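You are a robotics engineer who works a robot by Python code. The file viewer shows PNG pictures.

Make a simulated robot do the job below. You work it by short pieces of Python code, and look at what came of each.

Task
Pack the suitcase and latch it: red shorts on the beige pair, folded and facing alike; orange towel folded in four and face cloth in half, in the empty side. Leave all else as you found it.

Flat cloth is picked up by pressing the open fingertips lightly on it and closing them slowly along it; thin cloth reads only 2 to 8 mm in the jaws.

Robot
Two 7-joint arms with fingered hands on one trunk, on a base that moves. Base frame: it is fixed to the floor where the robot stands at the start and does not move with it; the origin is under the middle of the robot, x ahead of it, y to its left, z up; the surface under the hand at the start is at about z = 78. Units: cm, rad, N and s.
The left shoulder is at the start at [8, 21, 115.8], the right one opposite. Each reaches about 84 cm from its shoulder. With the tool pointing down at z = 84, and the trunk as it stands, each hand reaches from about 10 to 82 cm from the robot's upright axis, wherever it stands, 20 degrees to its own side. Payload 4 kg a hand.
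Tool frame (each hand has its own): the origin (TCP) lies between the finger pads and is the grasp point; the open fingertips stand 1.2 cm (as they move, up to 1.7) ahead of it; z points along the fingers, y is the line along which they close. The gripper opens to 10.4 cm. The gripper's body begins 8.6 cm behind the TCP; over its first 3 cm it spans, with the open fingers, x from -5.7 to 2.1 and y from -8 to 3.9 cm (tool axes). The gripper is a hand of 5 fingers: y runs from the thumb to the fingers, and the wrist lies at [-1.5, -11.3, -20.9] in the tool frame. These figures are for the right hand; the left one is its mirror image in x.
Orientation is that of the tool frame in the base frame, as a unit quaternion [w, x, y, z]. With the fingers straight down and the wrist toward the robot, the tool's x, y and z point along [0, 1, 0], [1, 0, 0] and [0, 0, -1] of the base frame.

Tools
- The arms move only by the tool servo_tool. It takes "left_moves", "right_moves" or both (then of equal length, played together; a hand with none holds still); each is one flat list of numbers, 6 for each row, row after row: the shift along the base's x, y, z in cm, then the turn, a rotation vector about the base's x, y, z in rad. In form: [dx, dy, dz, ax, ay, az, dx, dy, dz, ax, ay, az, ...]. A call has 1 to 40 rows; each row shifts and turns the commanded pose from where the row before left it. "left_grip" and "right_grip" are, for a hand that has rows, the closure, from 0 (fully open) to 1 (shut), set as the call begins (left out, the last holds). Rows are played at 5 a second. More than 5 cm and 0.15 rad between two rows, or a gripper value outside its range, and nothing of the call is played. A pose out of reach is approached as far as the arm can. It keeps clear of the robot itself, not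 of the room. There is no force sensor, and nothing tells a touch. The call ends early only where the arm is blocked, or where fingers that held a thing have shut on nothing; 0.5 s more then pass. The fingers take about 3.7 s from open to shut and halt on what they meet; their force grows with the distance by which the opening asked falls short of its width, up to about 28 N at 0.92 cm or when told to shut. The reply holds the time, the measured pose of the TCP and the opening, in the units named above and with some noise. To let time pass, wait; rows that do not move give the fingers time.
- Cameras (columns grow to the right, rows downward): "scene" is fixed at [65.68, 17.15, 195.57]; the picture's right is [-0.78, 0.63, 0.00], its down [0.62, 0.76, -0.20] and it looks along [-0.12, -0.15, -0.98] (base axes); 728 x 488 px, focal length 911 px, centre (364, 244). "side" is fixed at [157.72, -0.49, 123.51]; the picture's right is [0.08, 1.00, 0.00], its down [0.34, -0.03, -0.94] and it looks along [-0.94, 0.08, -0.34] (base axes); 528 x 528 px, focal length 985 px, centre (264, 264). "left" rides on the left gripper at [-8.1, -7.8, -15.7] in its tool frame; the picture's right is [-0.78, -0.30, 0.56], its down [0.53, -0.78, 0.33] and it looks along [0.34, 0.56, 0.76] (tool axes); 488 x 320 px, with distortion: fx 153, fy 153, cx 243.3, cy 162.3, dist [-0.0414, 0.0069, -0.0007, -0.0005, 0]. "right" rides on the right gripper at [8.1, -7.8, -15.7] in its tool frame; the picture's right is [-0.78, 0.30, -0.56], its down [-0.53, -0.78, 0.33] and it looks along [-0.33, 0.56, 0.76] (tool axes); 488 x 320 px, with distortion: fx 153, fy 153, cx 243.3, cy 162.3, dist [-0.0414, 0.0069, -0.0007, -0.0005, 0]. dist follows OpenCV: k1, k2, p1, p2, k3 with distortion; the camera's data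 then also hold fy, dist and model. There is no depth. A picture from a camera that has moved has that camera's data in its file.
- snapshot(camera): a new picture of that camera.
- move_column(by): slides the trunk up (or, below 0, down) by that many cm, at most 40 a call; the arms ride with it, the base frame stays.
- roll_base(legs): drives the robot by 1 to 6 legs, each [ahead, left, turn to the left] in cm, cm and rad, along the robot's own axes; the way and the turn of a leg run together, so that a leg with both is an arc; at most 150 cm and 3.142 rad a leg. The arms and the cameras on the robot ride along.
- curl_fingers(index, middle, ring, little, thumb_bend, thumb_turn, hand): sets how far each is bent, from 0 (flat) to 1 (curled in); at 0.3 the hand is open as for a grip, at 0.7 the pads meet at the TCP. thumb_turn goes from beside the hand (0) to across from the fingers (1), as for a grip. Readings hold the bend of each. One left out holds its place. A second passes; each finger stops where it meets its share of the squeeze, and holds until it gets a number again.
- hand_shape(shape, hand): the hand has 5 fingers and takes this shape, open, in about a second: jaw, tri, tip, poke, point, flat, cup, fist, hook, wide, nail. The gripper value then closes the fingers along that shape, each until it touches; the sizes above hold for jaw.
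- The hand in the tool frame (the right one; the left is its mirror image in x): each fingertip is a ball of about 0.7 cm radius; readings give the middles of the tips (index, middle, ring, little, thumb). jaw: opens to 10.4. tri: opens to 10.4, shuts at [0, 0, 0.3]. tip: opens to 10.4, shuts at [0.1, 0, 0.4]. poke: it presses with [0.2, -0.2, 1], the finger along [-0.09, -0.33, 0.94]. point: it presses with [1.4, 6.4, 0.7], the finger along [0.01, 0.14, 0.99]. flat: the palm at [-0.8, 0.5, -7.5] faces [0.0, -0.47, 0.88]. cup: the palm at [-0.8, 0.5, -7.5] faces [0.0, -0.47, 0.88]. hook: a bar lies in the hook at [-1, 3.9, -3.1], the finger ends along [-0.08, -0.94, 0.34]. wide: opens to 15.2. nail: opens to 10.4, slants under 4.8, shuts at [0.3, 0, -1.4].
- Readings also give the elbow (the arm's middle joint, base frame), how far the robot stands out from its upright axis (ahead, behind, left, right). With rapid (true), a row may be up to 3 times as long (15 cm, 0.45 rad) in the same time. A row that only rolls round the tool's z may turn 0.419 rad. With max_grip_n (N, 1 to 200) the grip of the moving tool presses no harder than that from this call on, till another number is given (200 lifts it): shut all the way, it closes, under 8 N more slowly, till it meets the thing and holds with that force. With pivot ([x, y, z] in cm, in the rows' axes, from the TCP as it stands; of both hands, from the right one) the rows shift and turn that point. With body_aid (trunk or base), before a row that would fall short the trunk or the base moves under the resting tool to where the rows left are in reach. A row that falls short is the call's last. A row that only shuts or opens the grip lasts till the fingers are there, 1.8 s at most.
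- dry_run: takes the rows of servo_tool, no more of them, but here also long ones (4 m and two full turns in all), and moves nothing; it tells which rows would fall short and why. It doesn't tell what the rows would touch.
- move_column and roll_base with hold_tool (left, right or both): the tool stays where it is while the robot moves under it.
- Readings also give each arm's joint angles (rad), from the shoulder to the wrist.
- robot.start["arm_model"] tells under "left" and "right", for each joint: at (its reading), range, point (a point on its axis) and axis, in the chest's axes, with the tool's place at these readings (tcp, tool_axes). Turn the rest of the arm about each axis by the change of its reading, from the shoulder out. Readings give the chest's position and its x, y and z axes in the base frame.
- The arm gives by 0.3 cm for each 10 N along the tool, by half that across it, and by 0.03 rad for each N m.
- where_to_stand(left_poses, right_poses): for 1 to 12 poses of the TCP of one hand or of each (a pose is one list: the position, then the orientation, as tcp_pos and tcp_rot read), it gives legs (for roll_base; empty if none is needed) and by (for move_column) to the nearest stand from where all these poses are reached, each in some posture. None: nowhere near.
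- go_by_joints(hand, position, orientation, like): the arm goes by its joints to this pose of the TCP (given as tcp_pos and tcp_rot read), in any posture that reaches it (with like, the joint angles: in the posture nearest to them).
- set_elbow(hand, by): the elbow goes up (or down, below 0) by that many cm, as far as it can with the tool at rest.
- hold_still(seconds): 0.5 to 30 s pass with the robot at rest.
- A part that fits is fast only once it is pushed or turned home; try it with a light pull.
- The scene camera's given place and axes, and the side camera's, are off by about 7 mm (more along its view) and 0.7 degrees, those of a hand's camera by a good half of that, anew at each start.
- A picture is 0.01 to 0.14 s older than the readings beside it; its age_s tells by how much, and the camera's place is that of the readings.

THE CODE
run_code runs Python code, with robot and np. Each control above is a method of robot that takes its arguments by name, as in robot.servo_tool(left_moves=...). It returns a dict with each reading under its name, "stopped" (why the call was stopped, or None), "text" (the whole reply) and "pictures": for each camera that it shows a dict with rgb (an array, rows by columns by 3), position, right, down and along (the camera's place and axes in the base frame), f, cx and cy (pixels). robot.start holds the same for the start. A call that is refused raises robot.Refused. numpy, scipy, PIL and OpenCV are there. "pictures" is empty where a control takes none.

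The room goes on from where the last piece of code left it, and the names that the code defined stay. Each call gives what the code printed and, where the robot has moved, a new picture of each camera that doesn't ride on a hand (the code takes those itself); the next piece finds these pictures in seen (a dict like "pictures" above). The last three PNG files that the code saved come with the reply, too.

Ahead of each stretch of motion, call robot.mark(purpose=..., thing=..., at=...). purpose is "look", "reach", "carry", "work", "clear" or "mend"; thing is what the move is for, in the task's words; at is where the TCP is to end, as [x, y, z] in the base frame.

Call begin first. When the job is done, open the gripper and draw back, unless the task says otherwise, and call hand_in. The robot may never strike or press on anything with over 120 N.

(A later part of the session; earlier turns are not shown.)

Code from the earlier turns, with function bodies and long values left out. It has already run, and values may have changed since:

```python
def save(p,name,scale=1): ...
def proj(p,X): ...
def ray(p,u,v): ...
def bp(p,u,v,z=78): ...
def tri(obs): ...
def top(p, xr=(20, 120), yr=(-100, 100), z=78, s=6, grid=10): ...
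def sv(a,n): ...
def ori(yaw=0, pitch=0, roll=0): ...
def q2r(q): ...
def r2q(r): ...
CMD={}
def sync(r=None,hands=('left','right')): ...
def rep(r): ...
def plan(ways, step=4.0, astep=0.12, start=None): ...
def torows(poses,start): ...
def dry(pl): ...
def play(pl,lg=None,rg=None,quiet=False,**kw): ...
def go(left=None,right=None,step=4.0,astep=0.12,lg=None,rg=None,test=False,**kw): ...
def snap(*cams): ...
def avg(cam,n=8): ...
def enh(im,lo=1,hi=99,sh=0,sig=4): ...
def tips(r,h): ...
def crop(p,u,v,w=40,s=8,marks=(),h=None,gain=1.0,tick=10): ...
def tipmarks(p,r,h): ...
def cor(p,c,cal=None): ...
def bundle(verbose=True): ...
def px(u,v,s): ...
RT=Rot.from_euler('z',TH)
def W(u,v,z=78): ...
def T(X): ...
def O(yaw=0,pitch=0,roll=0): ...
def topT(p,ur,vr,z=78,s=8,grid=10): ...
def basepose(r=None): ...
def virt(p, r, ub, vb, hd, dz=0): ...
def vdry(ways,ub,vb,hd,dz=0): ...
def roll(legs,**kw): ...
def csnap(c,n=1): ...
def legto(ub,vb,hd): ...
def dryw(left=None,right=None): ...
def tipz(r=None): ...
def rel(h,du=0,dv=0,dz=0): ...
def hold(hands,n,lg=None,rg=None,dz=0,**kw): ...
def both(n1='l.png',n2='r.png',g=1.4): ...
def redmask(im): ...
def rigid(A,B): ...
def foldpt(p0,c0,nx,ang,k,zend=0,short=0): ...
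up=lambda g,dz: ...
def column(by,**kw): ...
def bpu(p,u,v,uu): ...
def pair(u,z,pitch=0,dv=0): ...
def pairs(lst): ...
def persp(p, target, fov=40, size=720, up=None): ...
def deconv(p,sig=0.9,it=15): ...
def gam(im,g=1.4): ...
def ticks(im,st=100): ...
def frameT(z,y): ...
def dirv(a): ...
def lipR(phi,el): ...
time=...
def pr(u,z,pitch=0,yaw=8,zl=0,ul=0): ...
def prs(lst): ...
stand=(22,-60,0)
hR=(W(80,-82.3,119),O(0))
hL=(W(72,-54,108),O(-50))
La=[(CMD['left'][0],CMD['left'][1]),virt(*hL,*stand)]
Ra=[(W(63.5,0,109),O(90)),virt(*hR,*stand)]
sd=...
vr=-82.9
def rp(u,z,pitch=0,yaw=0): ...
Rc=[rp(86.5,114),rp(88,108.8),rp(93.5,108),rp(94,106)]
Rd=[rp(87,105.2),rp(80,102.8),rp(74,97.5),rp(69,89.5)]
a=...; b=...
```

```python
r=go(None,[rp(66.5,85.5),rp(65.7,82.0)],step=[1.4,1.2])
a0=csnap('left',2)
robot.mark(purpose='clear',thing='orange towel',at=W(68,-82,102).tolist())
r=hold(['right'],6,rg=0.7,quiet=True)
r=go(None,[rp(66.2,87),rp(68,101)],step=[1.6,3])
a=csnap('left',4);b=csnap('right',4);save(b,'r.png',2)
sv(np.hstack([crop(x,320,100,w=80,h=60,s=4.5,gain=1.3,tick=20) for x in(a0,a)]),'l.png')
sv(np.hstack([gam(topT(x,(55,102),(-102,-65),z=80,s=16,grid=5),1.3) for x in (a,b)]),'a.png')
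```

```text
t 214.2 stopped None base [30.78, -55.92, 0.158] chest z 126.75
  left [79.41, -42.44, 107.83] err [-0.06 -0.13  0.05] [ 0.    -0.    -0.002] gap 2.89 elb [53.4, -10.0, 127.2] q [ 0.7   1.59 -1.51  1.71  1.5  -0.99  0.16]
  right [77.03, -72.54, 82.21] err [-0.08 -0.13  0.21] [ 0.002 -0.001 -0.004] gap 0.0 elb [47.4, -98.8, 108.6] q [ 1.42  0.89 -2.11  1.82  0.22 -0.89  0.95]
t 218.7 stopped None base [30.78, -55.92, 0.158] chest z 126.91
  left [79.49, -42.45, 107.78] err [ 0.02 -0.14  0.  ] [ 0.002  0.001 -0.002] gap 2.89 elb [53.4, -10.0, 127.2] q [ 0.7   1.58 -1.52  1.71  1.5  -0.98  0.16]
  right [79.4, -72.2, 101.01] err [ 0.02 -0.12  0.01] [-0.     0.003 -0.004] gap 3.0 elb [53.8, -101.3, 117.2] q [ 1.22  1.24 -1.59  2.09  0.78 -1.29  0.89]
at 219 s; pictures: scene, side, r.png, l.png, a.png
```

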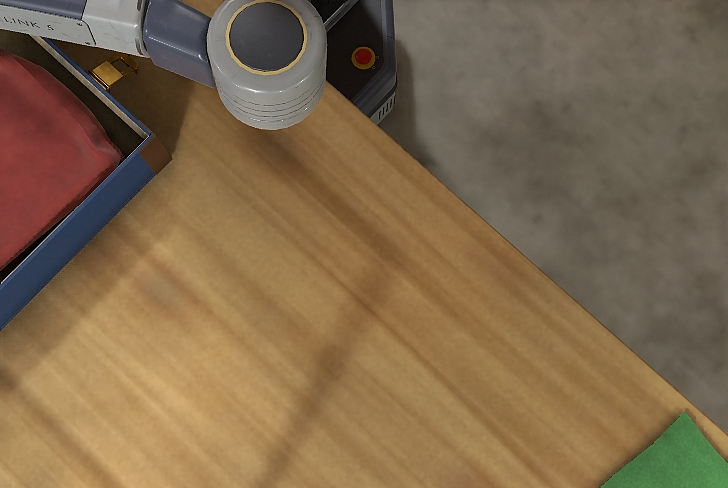

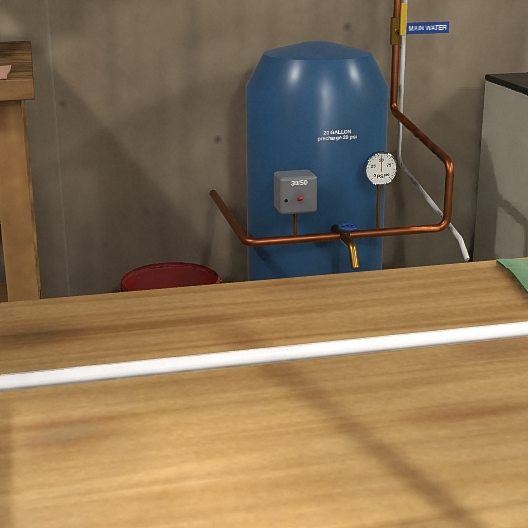

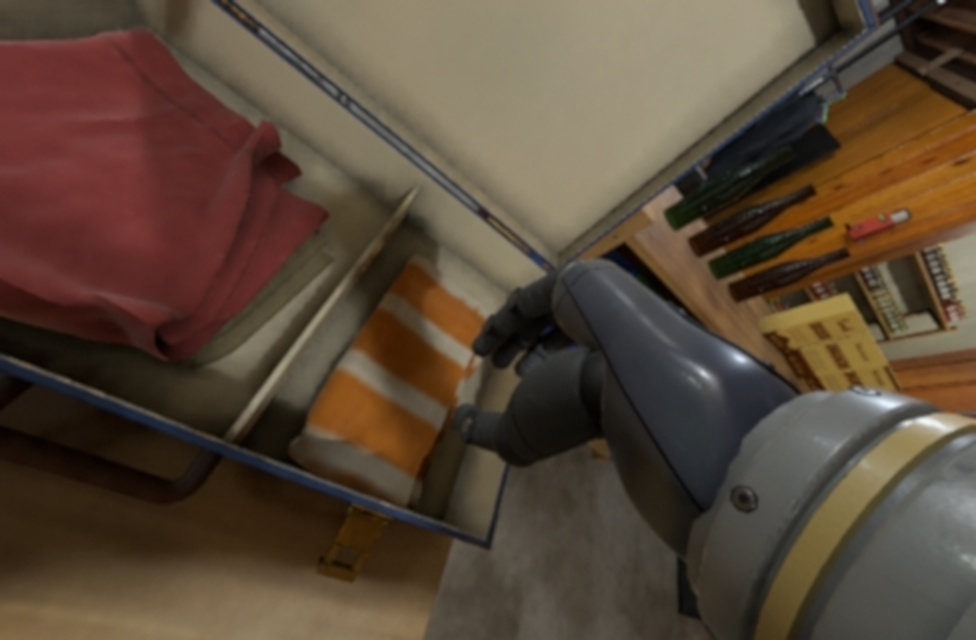

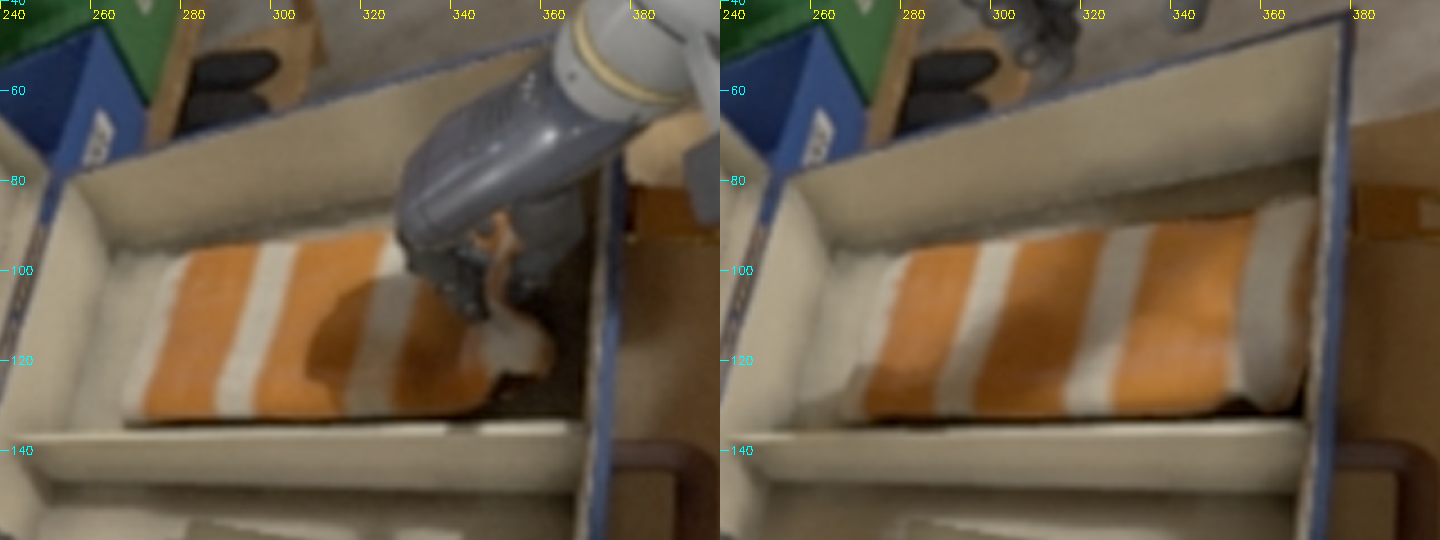

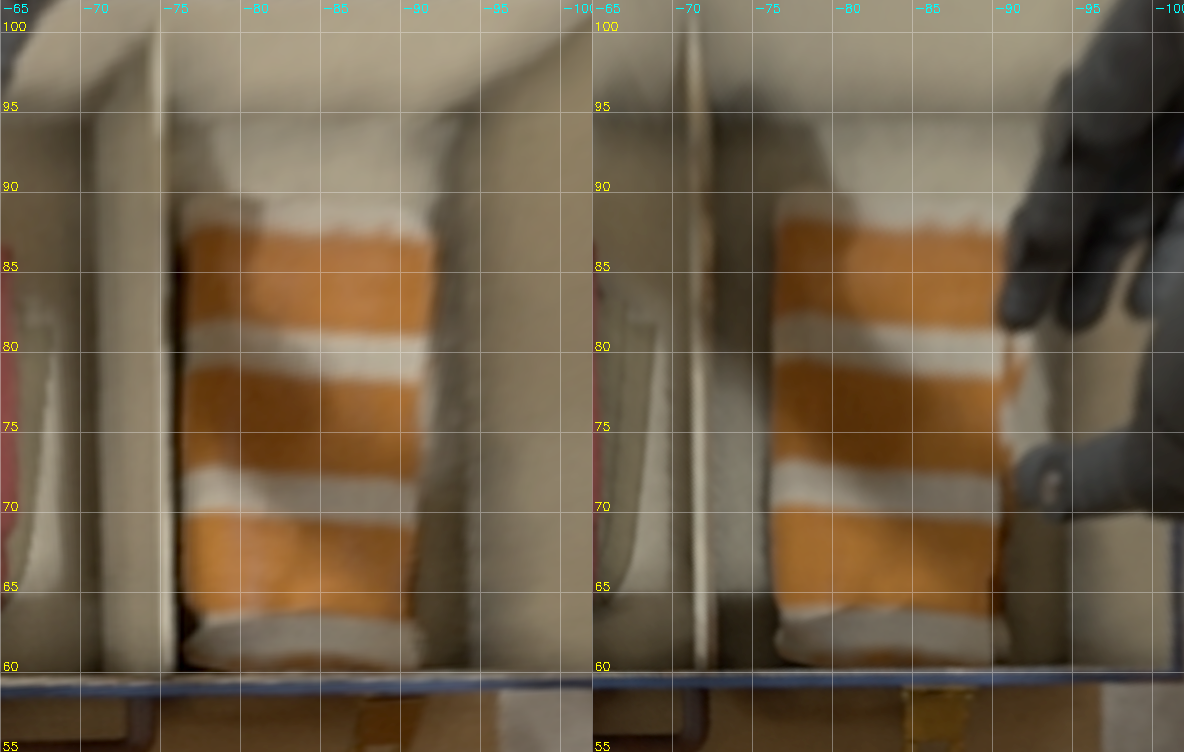

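```python
TOW_A,TOW_B=a,b
stand=(9,45,-4)
gL=(W(62.6,57.6,79.2),O(-4.4-10)); gR=(W(61.3,36.0,79.2),O(-4.4+10))
La=[virt(*up(gL,15),*stand)];Ra=[virt(*up(gR,15),*stand)]
print(T(La[0][0]),T(Ra[0][0]))
if dryw(La,Ra):
    robot.mark(purpose='reach',thing='face cloth, far corners',at=gR[0].tolist())
    r=go(La,Ra,lg=0.65,rg=0.65,step=3)
    r=roll([legto(*stand)])
    a=csnap('left',4);b=csnap('right',4)
    sv(np.hstack([topT(x,(34,72),(28,66),z=78.3,s=18,grid=5) for x in (a,b)]),'a.png')
```

```text
[ 74.68 -42.91  94.2 ] [ 75.14 -64.54  94.2 ]
every row is in reach
t 220.5 stopped None base [30.78, -55.92, 0.158] chest z 126.72
  left [80.16, -31.6, 94.19] err [ 0.01 -0.06 -0.01] [-0.    -0.003 -0.002] gap 3.48 elb [48.6, -7.9, 120.0] q [ 0.88  1.33 -1.8   1.75  0.76 -0.96  0.96]
  right [83.8, -52.91, 94.23] err [ 0.04 -0.03  0.03] [-0.002  0.001  0.003] gap 3.54 elb [66.4, -87.4, 114.2] q [ 0.53  1.14 -1.6   1.66  0.58 -1.22  1.05]
t 226.2 stopped None base [3.09, 45.93, 0.059] chest z 126.73
  left [54.49, 65.49, 94.19] err [0. 0. 0.] [0. 0. 0.] gap 3.48 elb [25.3, 92.2, 120.0] q [ 0.88  1.33 -1.8   1.75  0.76 -0.95  0.96]
  right [56.08, 43.89, 94.18] err [0. 0. 0.] [0. 0. 0.] gap 3.54 elb [35.4, 11.3, 114.1] q [ 0.54  1.13 -1.6   1.66  0.58 -1.22  1.05]
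  stand [ 9.77 44.99] -5.0  L [63.47 56.83 94.19]  R [61.89 35.23 94.18]
at 226 s; pictures: scene, side, a.png
```

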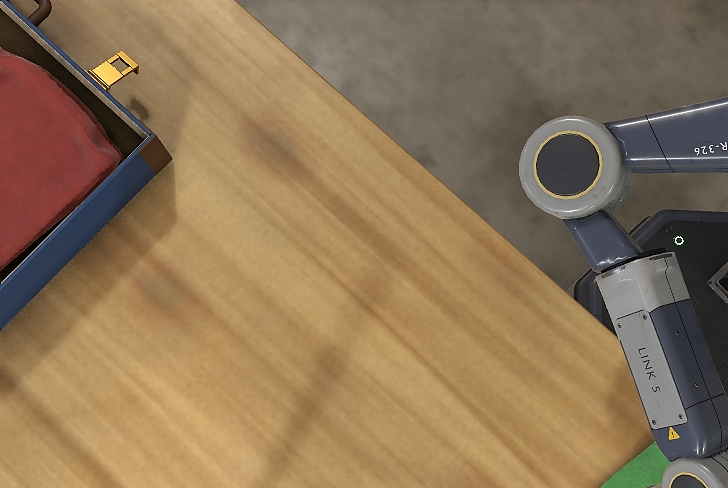

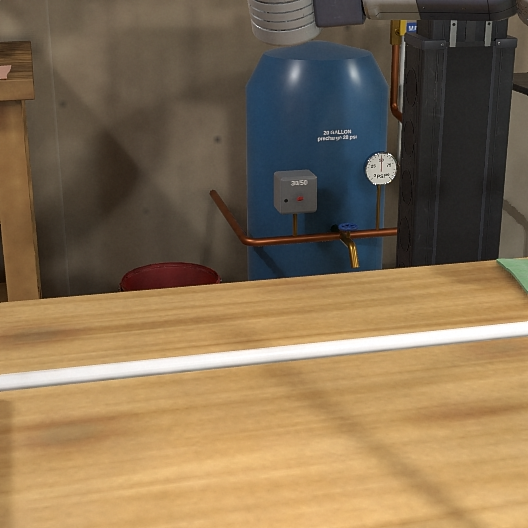

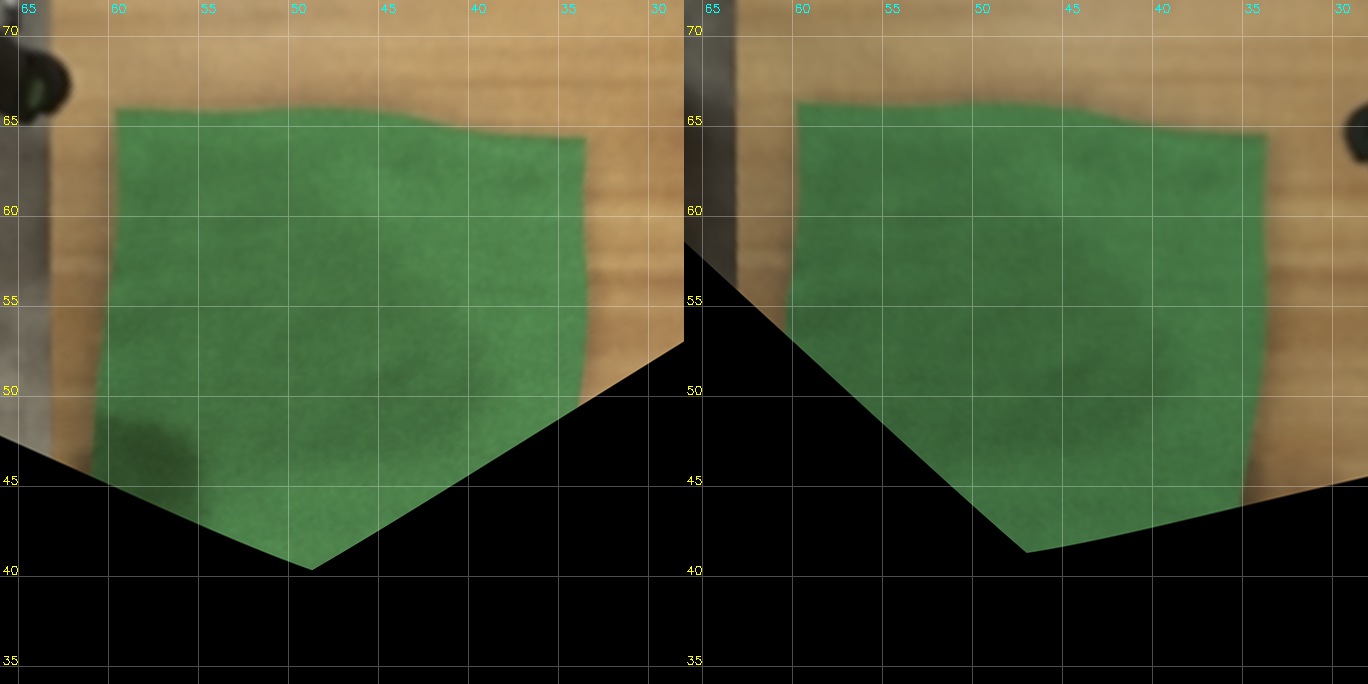

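```python
gL=(W(62.9,57.3,79.15),O(-14)); gR=(W(61.4,35.9,79.15),O(6))
r=go([up(gL,2.5),gL],[up(gR,2.5),gR],step=[3,1]); tipz()
eL=r['left_tcp_pos'][2]-79.15;eR=r['right_tcp_pos'][2]-79.15
a0,b0=csnap('left',2),csnap('right',2)
if 0.08<eL<0.45 and 0.08<eR<0.45:
    r=hold(['left','right'],10,lg=1,rg=1)
a,b=csnap('left',2),csnap('right',2)
sv(np.vstack([np.hstack([crop(x,260,195,w=70,h=50,s=5,gain=1.2,tick=20),crop(y,227,195,w=70,h=50,s=5,gain=1.2,tick=20)]) for x,y in((a0,b0),(a,b))]),'z.png')
s=csnap('scene');sd=csnap('side')
```

```text
t 228.2 stopped None base [3.09, 45.94, 0.059] chest z 126.78
  left [53.77, 65.92, 79.38] err [-0.08  0.05  0.23] [ 0.004 -0.004  0.001] gap 3.54 elb [23.5, 89.1, 111.2] q [ 0.87  1.   -1.98  1.45  0.39 -0.73  1.05]
  right [55.42, 44.54, 79.46] err [-0.08  0.06  0.31] [ 0.002 -0.001 -0.   ] gap 3.59 elb [32.5, 13.8, 108.0] q [ 0.5   0.88 -1.78  1.35  0.3  -0.9   1.13]
  tips left [[65.1, 56.16, 78.98], [65.58, 57.77, 79.03], [66.02, 59.45, 79.34], [66.49, 60.9, 80.64], [60.34, 57.99, 79.09]] [0.56, 0.56, 0.55, 0.56, 0.56, 1.0]
  tips right [[63.77, 36.8, 79.04], [63.9, 35.18, 79.14], [64.22, 33.6, 79.42], [64.57, 31.95, 80.72], [58.74, 35.72, 79.18]] [0.56, 0.56, 0.56, 0.56, 0.56, 1.0]
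t 232.2 stopped None base [3.09, 45.93, 0.059] chest z 126.76
  left [53.77, 65.84, 79.43] err [-0.08 -0.03  0.28] [ 0.001 -0.004  0.001] gap 0.0 elb [23.5, 89.1, 111.2] q [ 0.86  1.   -1.98  1.45  0.39 -0.73  1.04]
  right [55.41, 44.56, 79.49] err [-0.09  0.08  0.34] [0.003 0.    0.002] gap 0.0 elb [32.5, 13.8, 108.0] q [ 0.5   0.88 -1.77  1.35  0.31 -0.9   1.12]
at 232 s; pictures: scene, side, z.png
```

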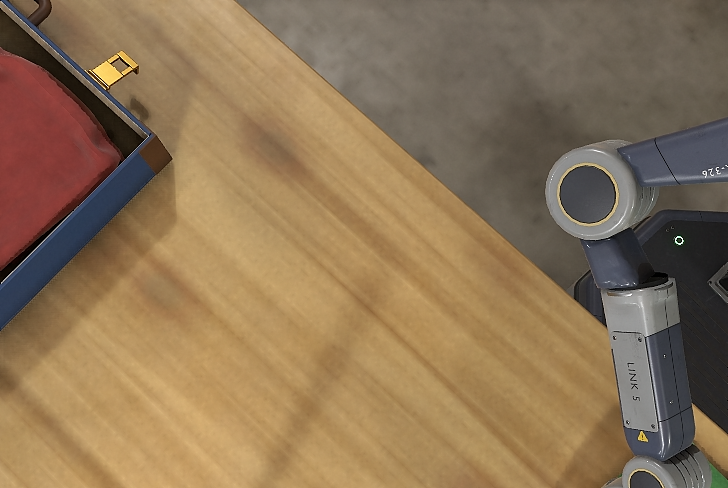

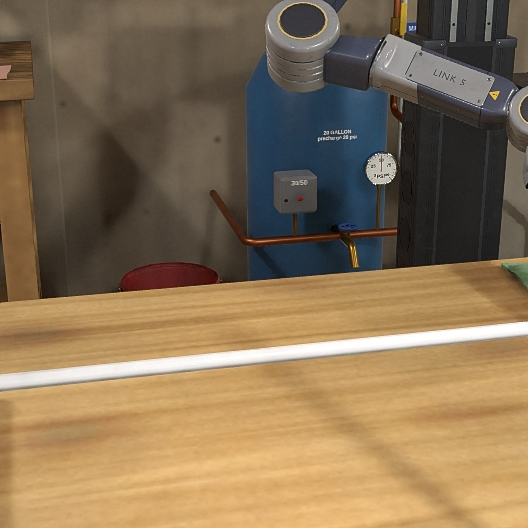

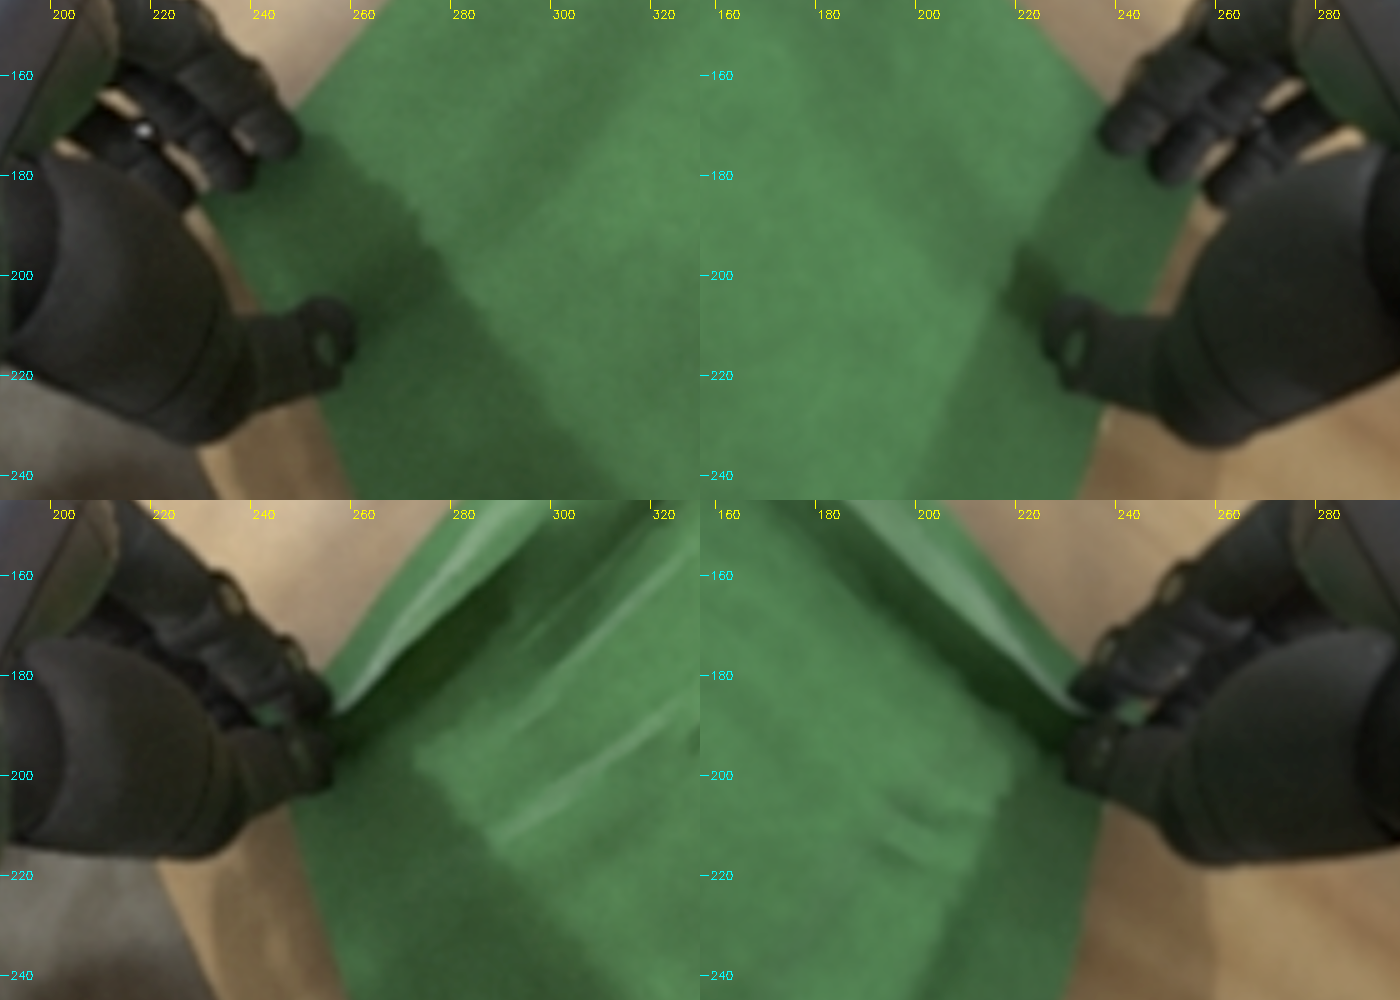

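```python
robot.mark(purpose='work',thing='face cloth: fold in half',at=W(45,37.2,80.8).tolist())
pL,pR=T(CMD['left'][0]),T(CMD['right'][0]); axf=dirv(-4.4)
def fp(s,z,pitch): return (W(*(np.r_[(pL-axf*s)[:2],z])),O(-14,pitch)),(W(*(np.r_[(pR-axf*s)[:2],z])),O(6,pitch))
def fps(l): p=[fp(*x) for x in l]; return [a for a,b in p],[b for a,b in p]
Lf,Rf=fps([(1.2,82,2),(4.5,85,6),(9,86,12),(13,84,19),(16,81,25)])
if dryw(Lf,Rf):
    r=go(Lf,Rf,step=1.5)
    a=csnap('left',3);b=csnap('right',3)
    sv(np.hstack([topT(x,(32,62),(28,66),z=78.4,s=18,grid=5) for x in (a,b)]),'a.png');save(a,'l.png',2)
```

```text
every row is in reach
t 238.3 stopped None base [3.09, 45.94, 0.059] chest z 126.62
  left [37.81, 64.72, 81.05] err [-0.08 -0.04  0.05] [-0.    -0.002  0.001] gap 0.0 elb [-9.8, 64.7, 103.8] q [ 0.08 -0.64 -0.03  1.86  0.93 -0.23 -1.03]
  right [39.51, 43.37, 81.06] err [-0.03  0.    0.06] [ 0.001  0.001 -0.003] gap 0.0 elb [28.7, 10.4, 106.6] q [ 0.75  0.79 -2.56  1.78 -0.68 -1.36  1.97]
at 238 s; pictures: scene, side, a.png, l.png
```

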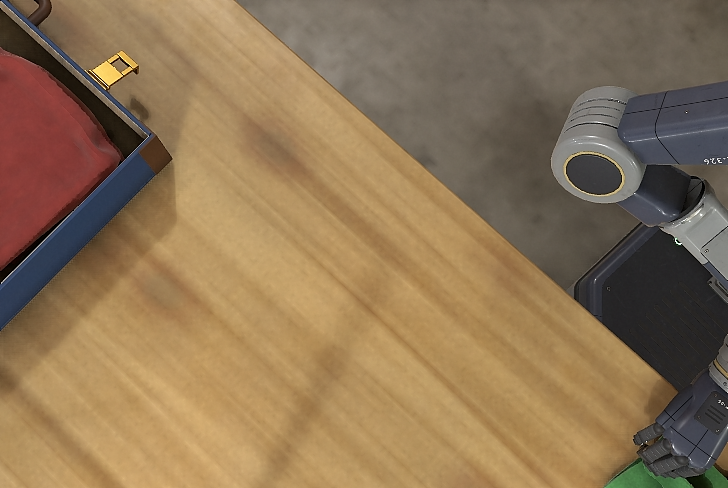

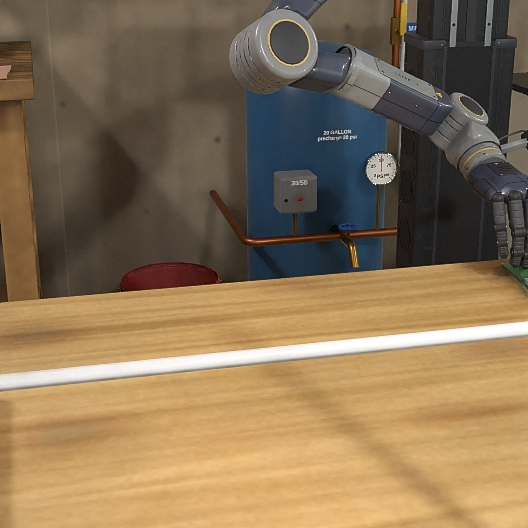

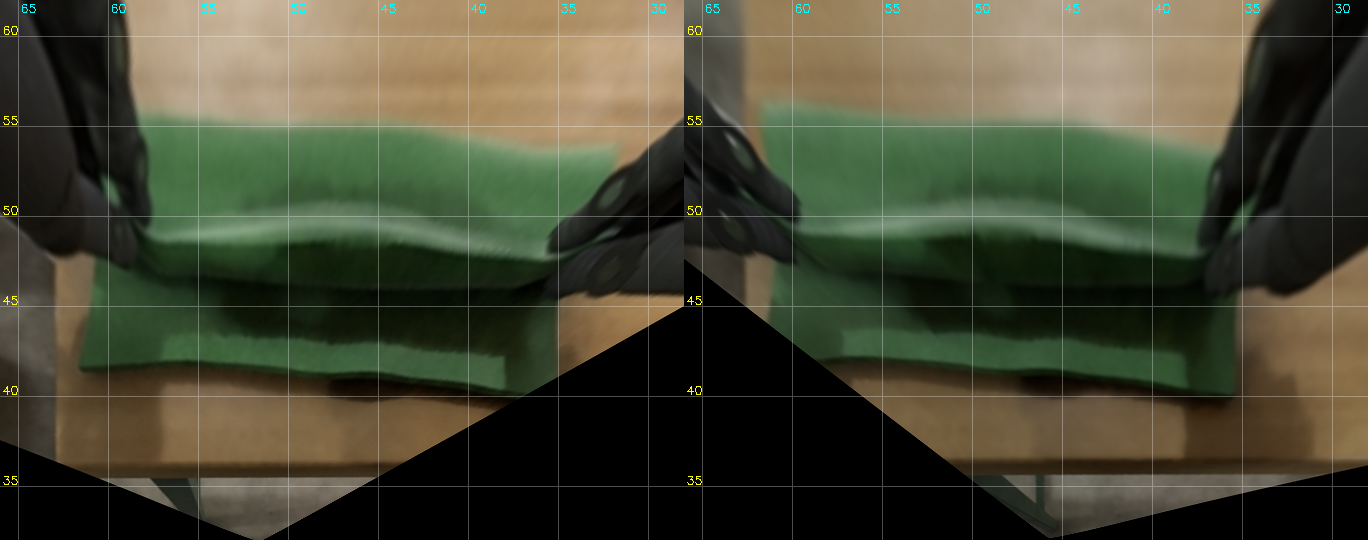

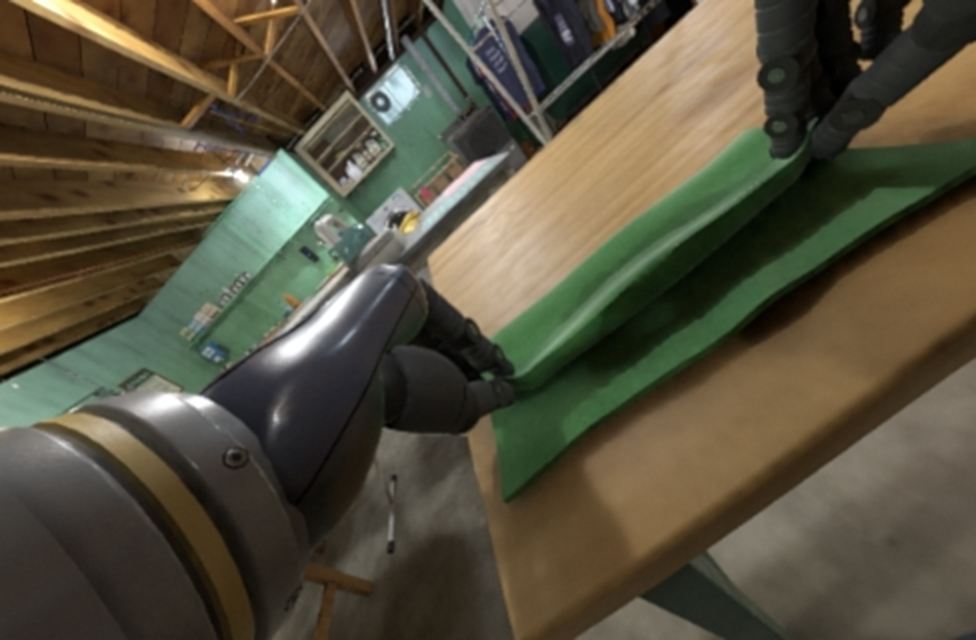

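```python
Lf,Rf=fps([(16.6,80.6,12),(17.6,80.25,-3),(24.5,80.15,-5),(23,91,0)])
if dryw(Lf,Rf):
    robot.mark(purpose='clear',thing='face cloth',at=Rf[-1][0].tolist())
    r=hold(['left','right'],5,lg=0.72,rg=0.72,quiet=True)
    r=go(Lf,Rf,step=[1,1,1.2,3])
    a=csnap('left',3);b=csnap('right',3)
    sv(np.hstack([topT(x,(32,62),(28,66),z=78.7,s=18,grid=5) for x in (a,b)]),'a.png');save(a,'l.png',2)
```

```text
every row is in reach
t 244.1 stopped None base [3.09, 45.93, 0.059] chest z 126.71
  left [30.81, 64.26, 91.01] err [-0.1  -0.01  0.01] [ 0.001 -0.001 -0.004] gap 2.86 elb [-8.6, 59.8, 104.0] q [ 0.36 -0.65 -0.28  2.41  0.04 -1.16 -0.36]
  right [32.5, 42.85, 90.97] err [-0.05 -0.03 -0.03] [-0.003 -0.    -0.002] gap 3.0 elb [30.4, 10.1, 108.6] q [ 0.7   0.88 -2.18  2.26  0.04 -1.62  1.54]
at 244 s; pictures: scene, side, a.png, l.png
```

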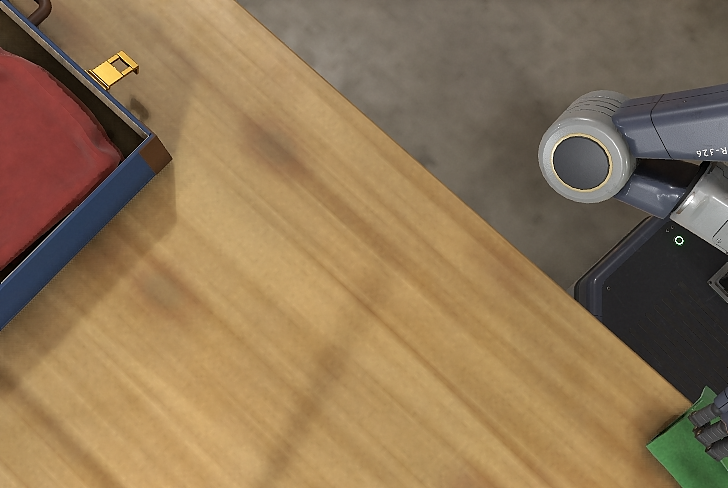

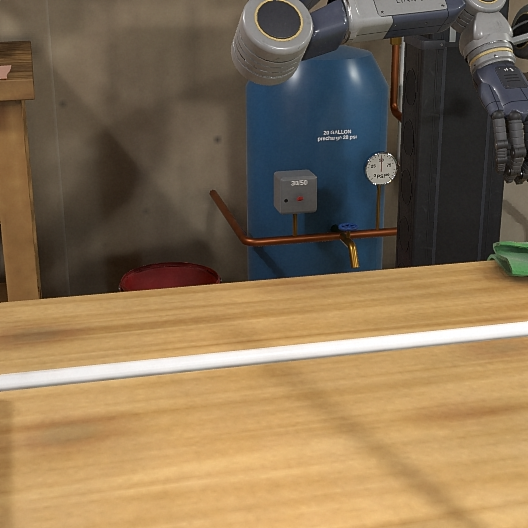

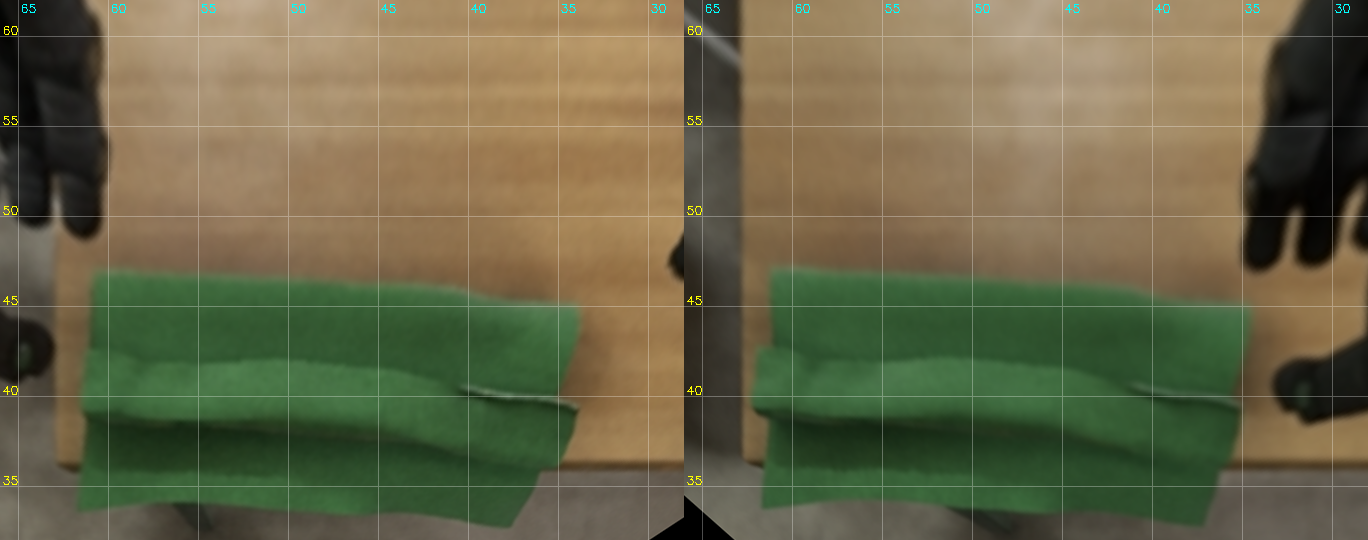

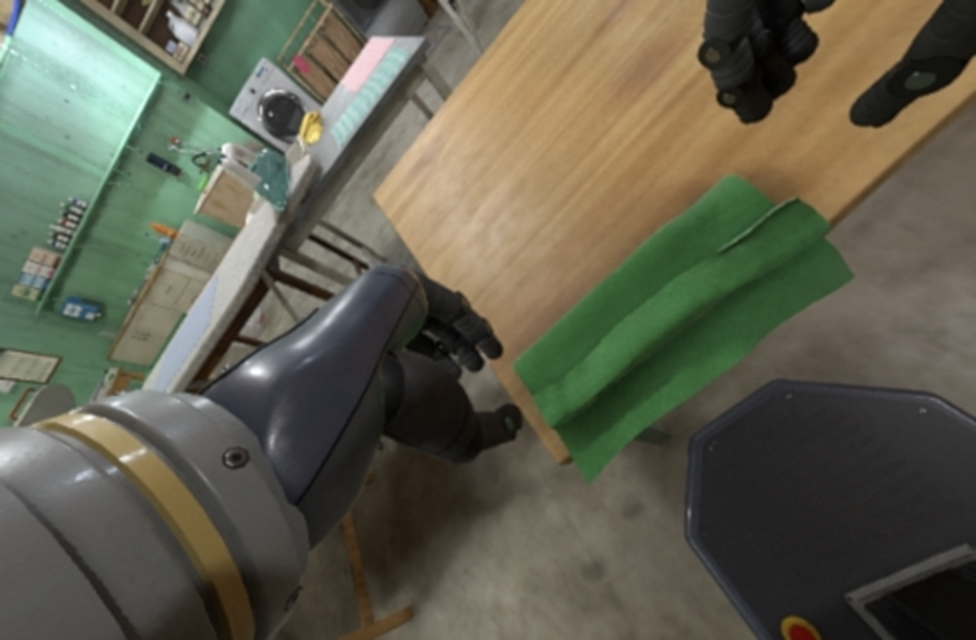

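```python
mL=(W(43.7,56.0,79.68),O(-4,-1,-12)); mR=(W(42.8,40.4,79.68),O(-4,-1,12))
eL=(mL[0]+RT.apply(axf*4),mL[1]); eR=(mR[0]+RT.apply(axf*4),mR[1])
if dryw([up(mL,3),mL,eL],[up(mR,3),mR,eR]):
    robot.mark(purpose='mend',thing='face cloth: hem turned back, overhanging the edge',at=eR[0].tolist())
    r=go([up(mL,3),mL],[up(mR,3),mR],step=[2,0.9],lg=0.9,rg=0.9); tipz()
    a=csnap('left',3);b=csnap('right',3)
    sv(np.hstack([crop(a,290,170,w=110,h=100,s=3.2,gain=1.4,tick=20),crop(b,197,170,w=110,h=100,s=3.2,gain=1.4,tick=20)]),'z.png')
```

```text
every row is in reach
t 246.3 stopped None base [3.09, 45.93, 0.059] chest z 126.78
  left [35.0, 61.8, 79.92] err [-0.05  0.02  0.24] [ 0.003 -0.006  0.002] gap 0.92 elb [-5.8, 59.6, 102.1] q [ 0.44 -0.55 -0.3   1.96  0.19 -0.85 -0.23]
  right [36.39, 46.26, 79.92] err [-0.05  0.04  0.24] [ 0.003 -0.007 -0.001] gap 1.0 elb [26.9, 10.0, 105.6] q [ 0.8   0.74 -2.3   1.85 -0.14 -1.17  1.79]
  tips left [[44.88, 55.18, 79.63], [44.87, 56.91, 79.26], [45.0, 58.53, 79.42], [45.44, 60.4, 80.18], [42.34, 56.01, 79.63]] [0.66, 0.67, 0.66, 0.66, 0.67, 1.0]
  tips right [[44.03, 40.98, 79.63], [43.86, 39.4, 79.25], [43.91, 37.7, 79.41], [43.97, 35.93, 80.25], [41.43, 40.54, 79.64]] [0.66, 0.66, 0.66, 0.66, 0.66, 1.0]
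at 246 s; pictures: scene, side, z.png
```

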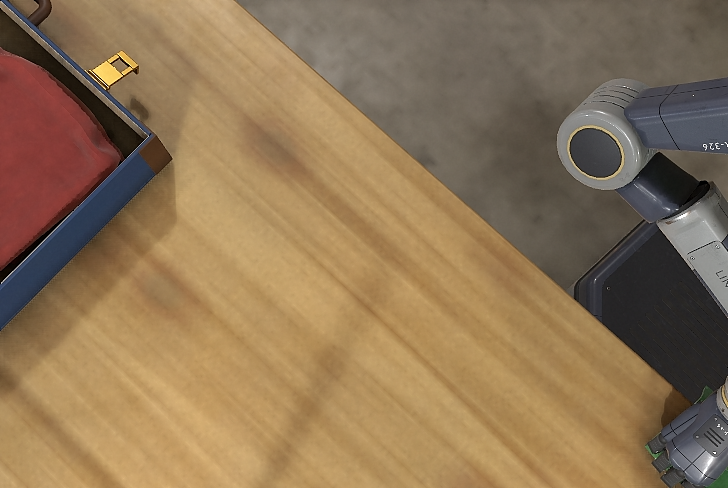

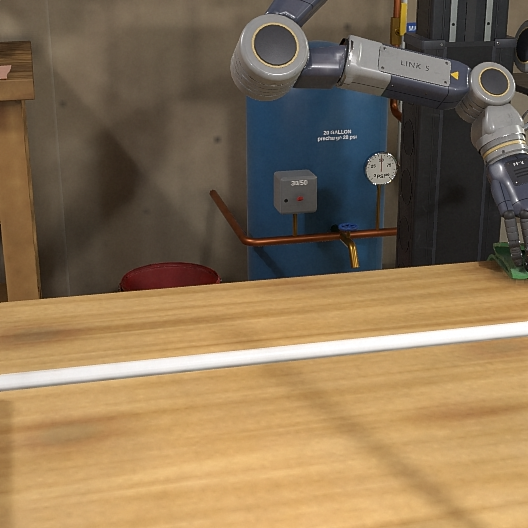

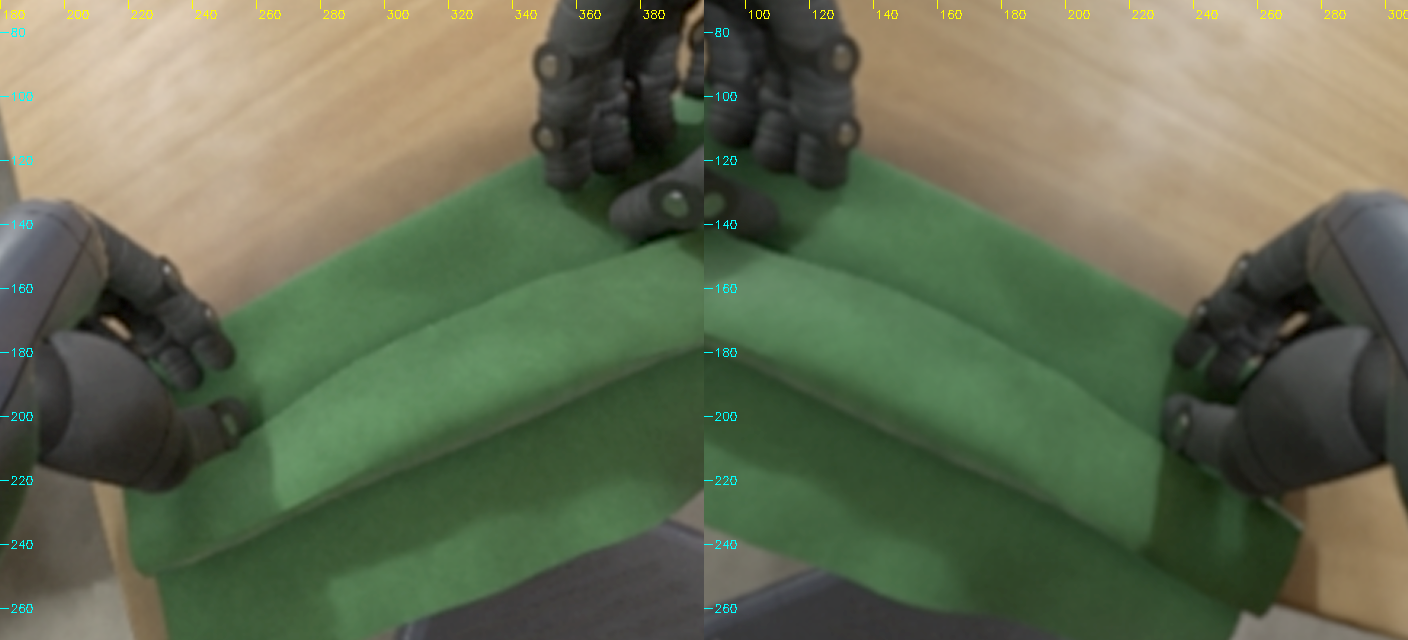

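```python
eL=(eL[0]+[0,0,0.06],eL[1]);eR=(eR[0]+[0,0,0.06],eR[1])
r=go([eL],[eR],step=4/18+1e-3,lg=0,rg=0); tipz()
a=csnap('left',3);b=csnap('right',3)
sv(np.hstack([topT(x,(32,62),(28,66),z=78.7,s=18,grid=5) for x in (a,b)]),'a.png');save(a,'l.png',2);save(b,'r.png',2)
```

```text
t 251.0 stopped None base [3.09, 45.93, 0.059] chest z 126.76
  left [38.99, 62.18, 79.69] err [-0.05  0.12 -0.05] [ 0.005 -0.005  0.002] gap 9.61 elb [-2.19, 61.4, 99.7] q [ 0.47 -0.39 -0.37  1.88  0.15 -0.91 -0.14]
  right [40.28, 46.58, 79.74] err [-0.15  0.08 -0.  ] [-0.    -0.004 -0.002] gap 9.53 elb [28.1, 10.5, 106.2] q [ 0.74  0.78 -2.18  1.77 -0.04 -1.1   1.72]
  tips left [[53.46, 54.81, 79.52], [53.58, 56.39, 79.02], [53.74, 58.15, 79.11], [53.67, 59.96, 80.56], [41.65, 56.24, 79.65]] [0.31, 0.3, 0.3, 0.3, 0.34, 0.97]
  tips right [[52.6, 40.47, 79.49], [52.41, 38.65, 79.01], [52.43, 37.21, 79.08], [52.0, 35.23, 80.67], [40.58, 40.68, 79.7]] [0.31, 0.3, 0.3, 0.31, 0.34, 0.97]
at 252 s; pictures: scene, side, a.png, l.png, r.png
```

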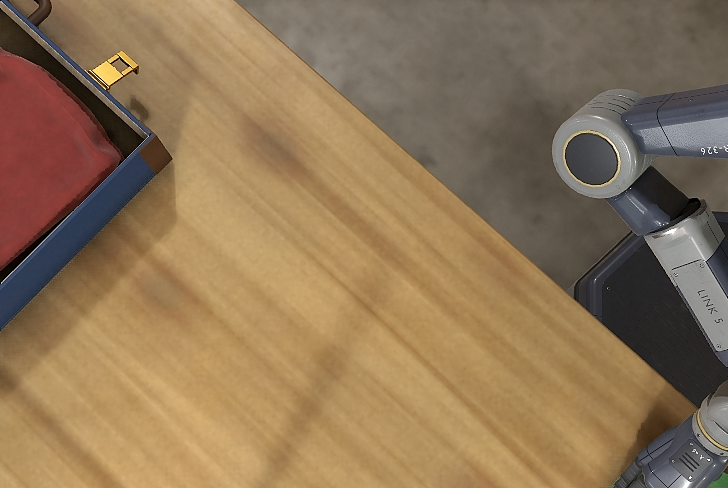

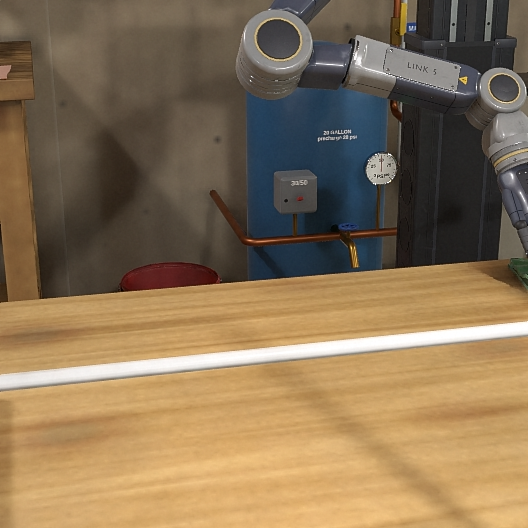

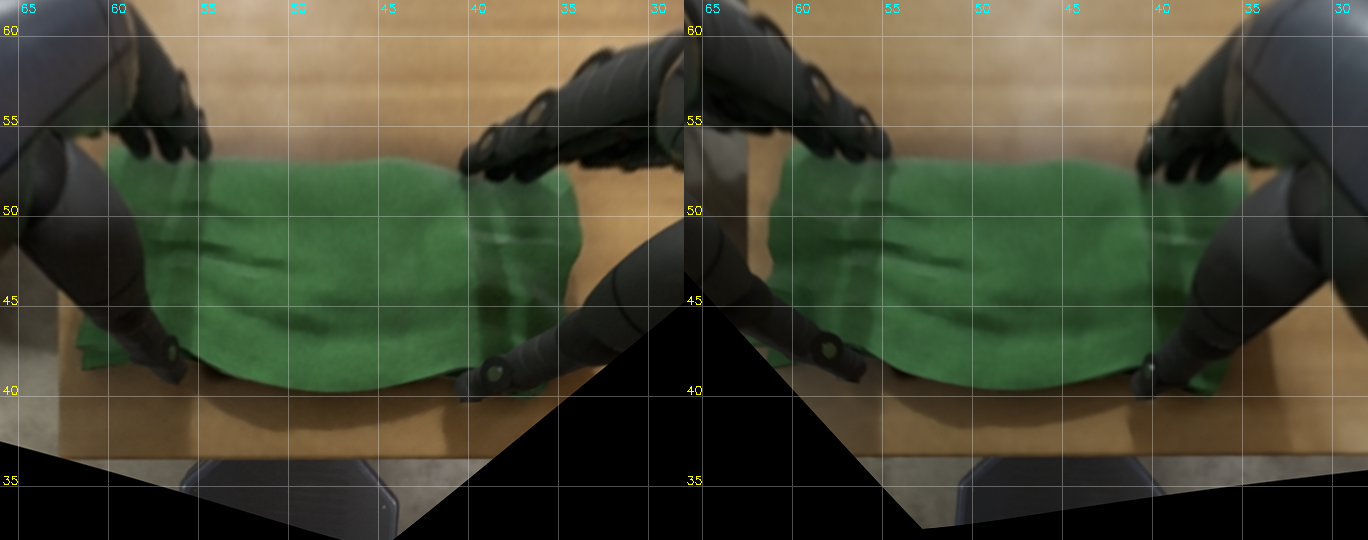

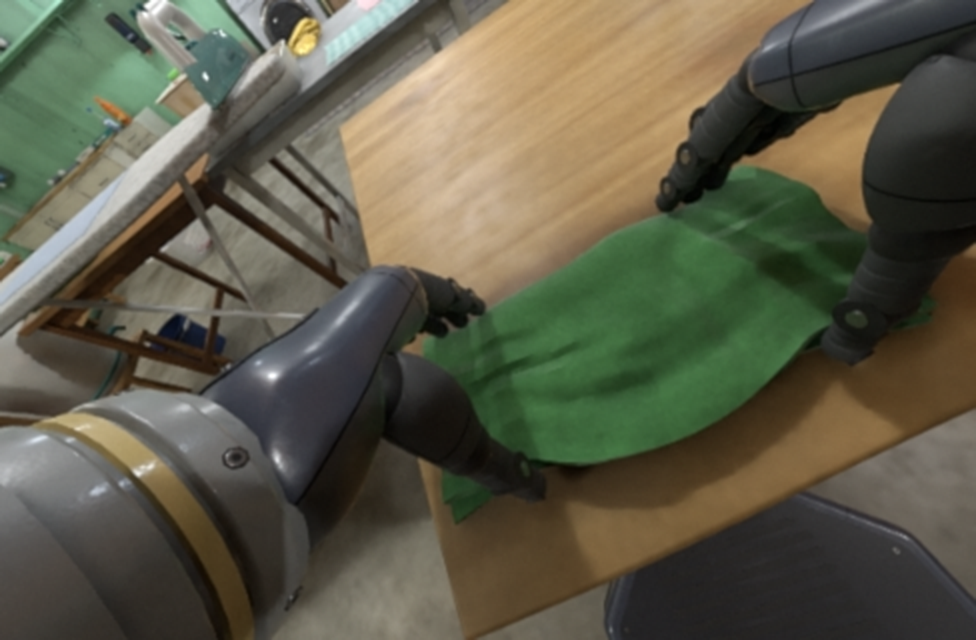

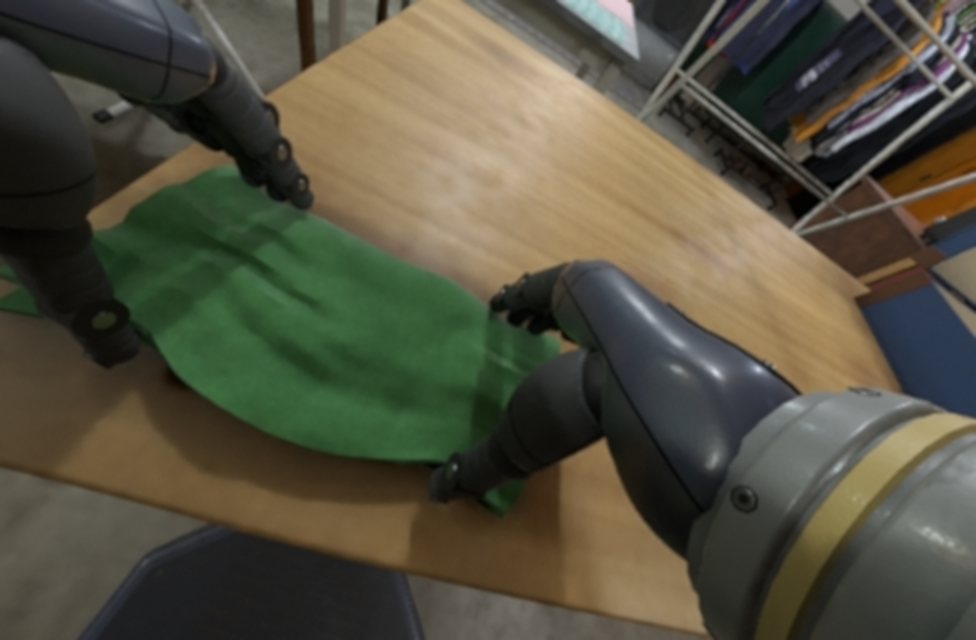

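```python
Lc=[up(CMD['left'],4),(W(52,62,96),O(-45))];Rc=[up(CMD['right'],4),(W(47,37,88),O(86))]
if dryw(Lc,Rc):
    robot.mark(purpose='reach',thing='face cloth, right end',at=W(46.5,39.5,79.4).tolist())
    r=go(Lc[:1],Rc[:1],step=2,quiet=True)
    r=go(Lc[1:],Rc[1:],step=2.5,rg=0.52)
    a=csnap('left',3);b=csnap('right',3)
    sv(np.hstack([topT(x,(32,62),(28,66),z=78.7,s=18,grid=5) for x in (a,b)]),'a.png');save(a,'l.png',2);save(b,'r.png',2)
```

```text
every row is in reach
t 258.2 stopped None base [3.09, 45.93, 0.059] chest z 126.68
  left [42.35, 69.0, 96.0] err [-0.04  0.07  0.  ] [-0.001  0.002 -0.   ] gap 9.61 elb [12.7, 69.9, 96.9] q [ 0.5   0.2  -0.21  2.05  0.58 -1.8  -0.72]
  right [41.02, 43.61, 87.86] err [-0.07  0.14 -0.14] [0.    0.    0.001] gap 4.97 elb [39.8, 16.4, 134.1] q [ 0.34  1.77 -2.56  1.71  0.26  0.24  1.12]
at 259 s; pictures: scene, side, a.png, l.png, r.png
```

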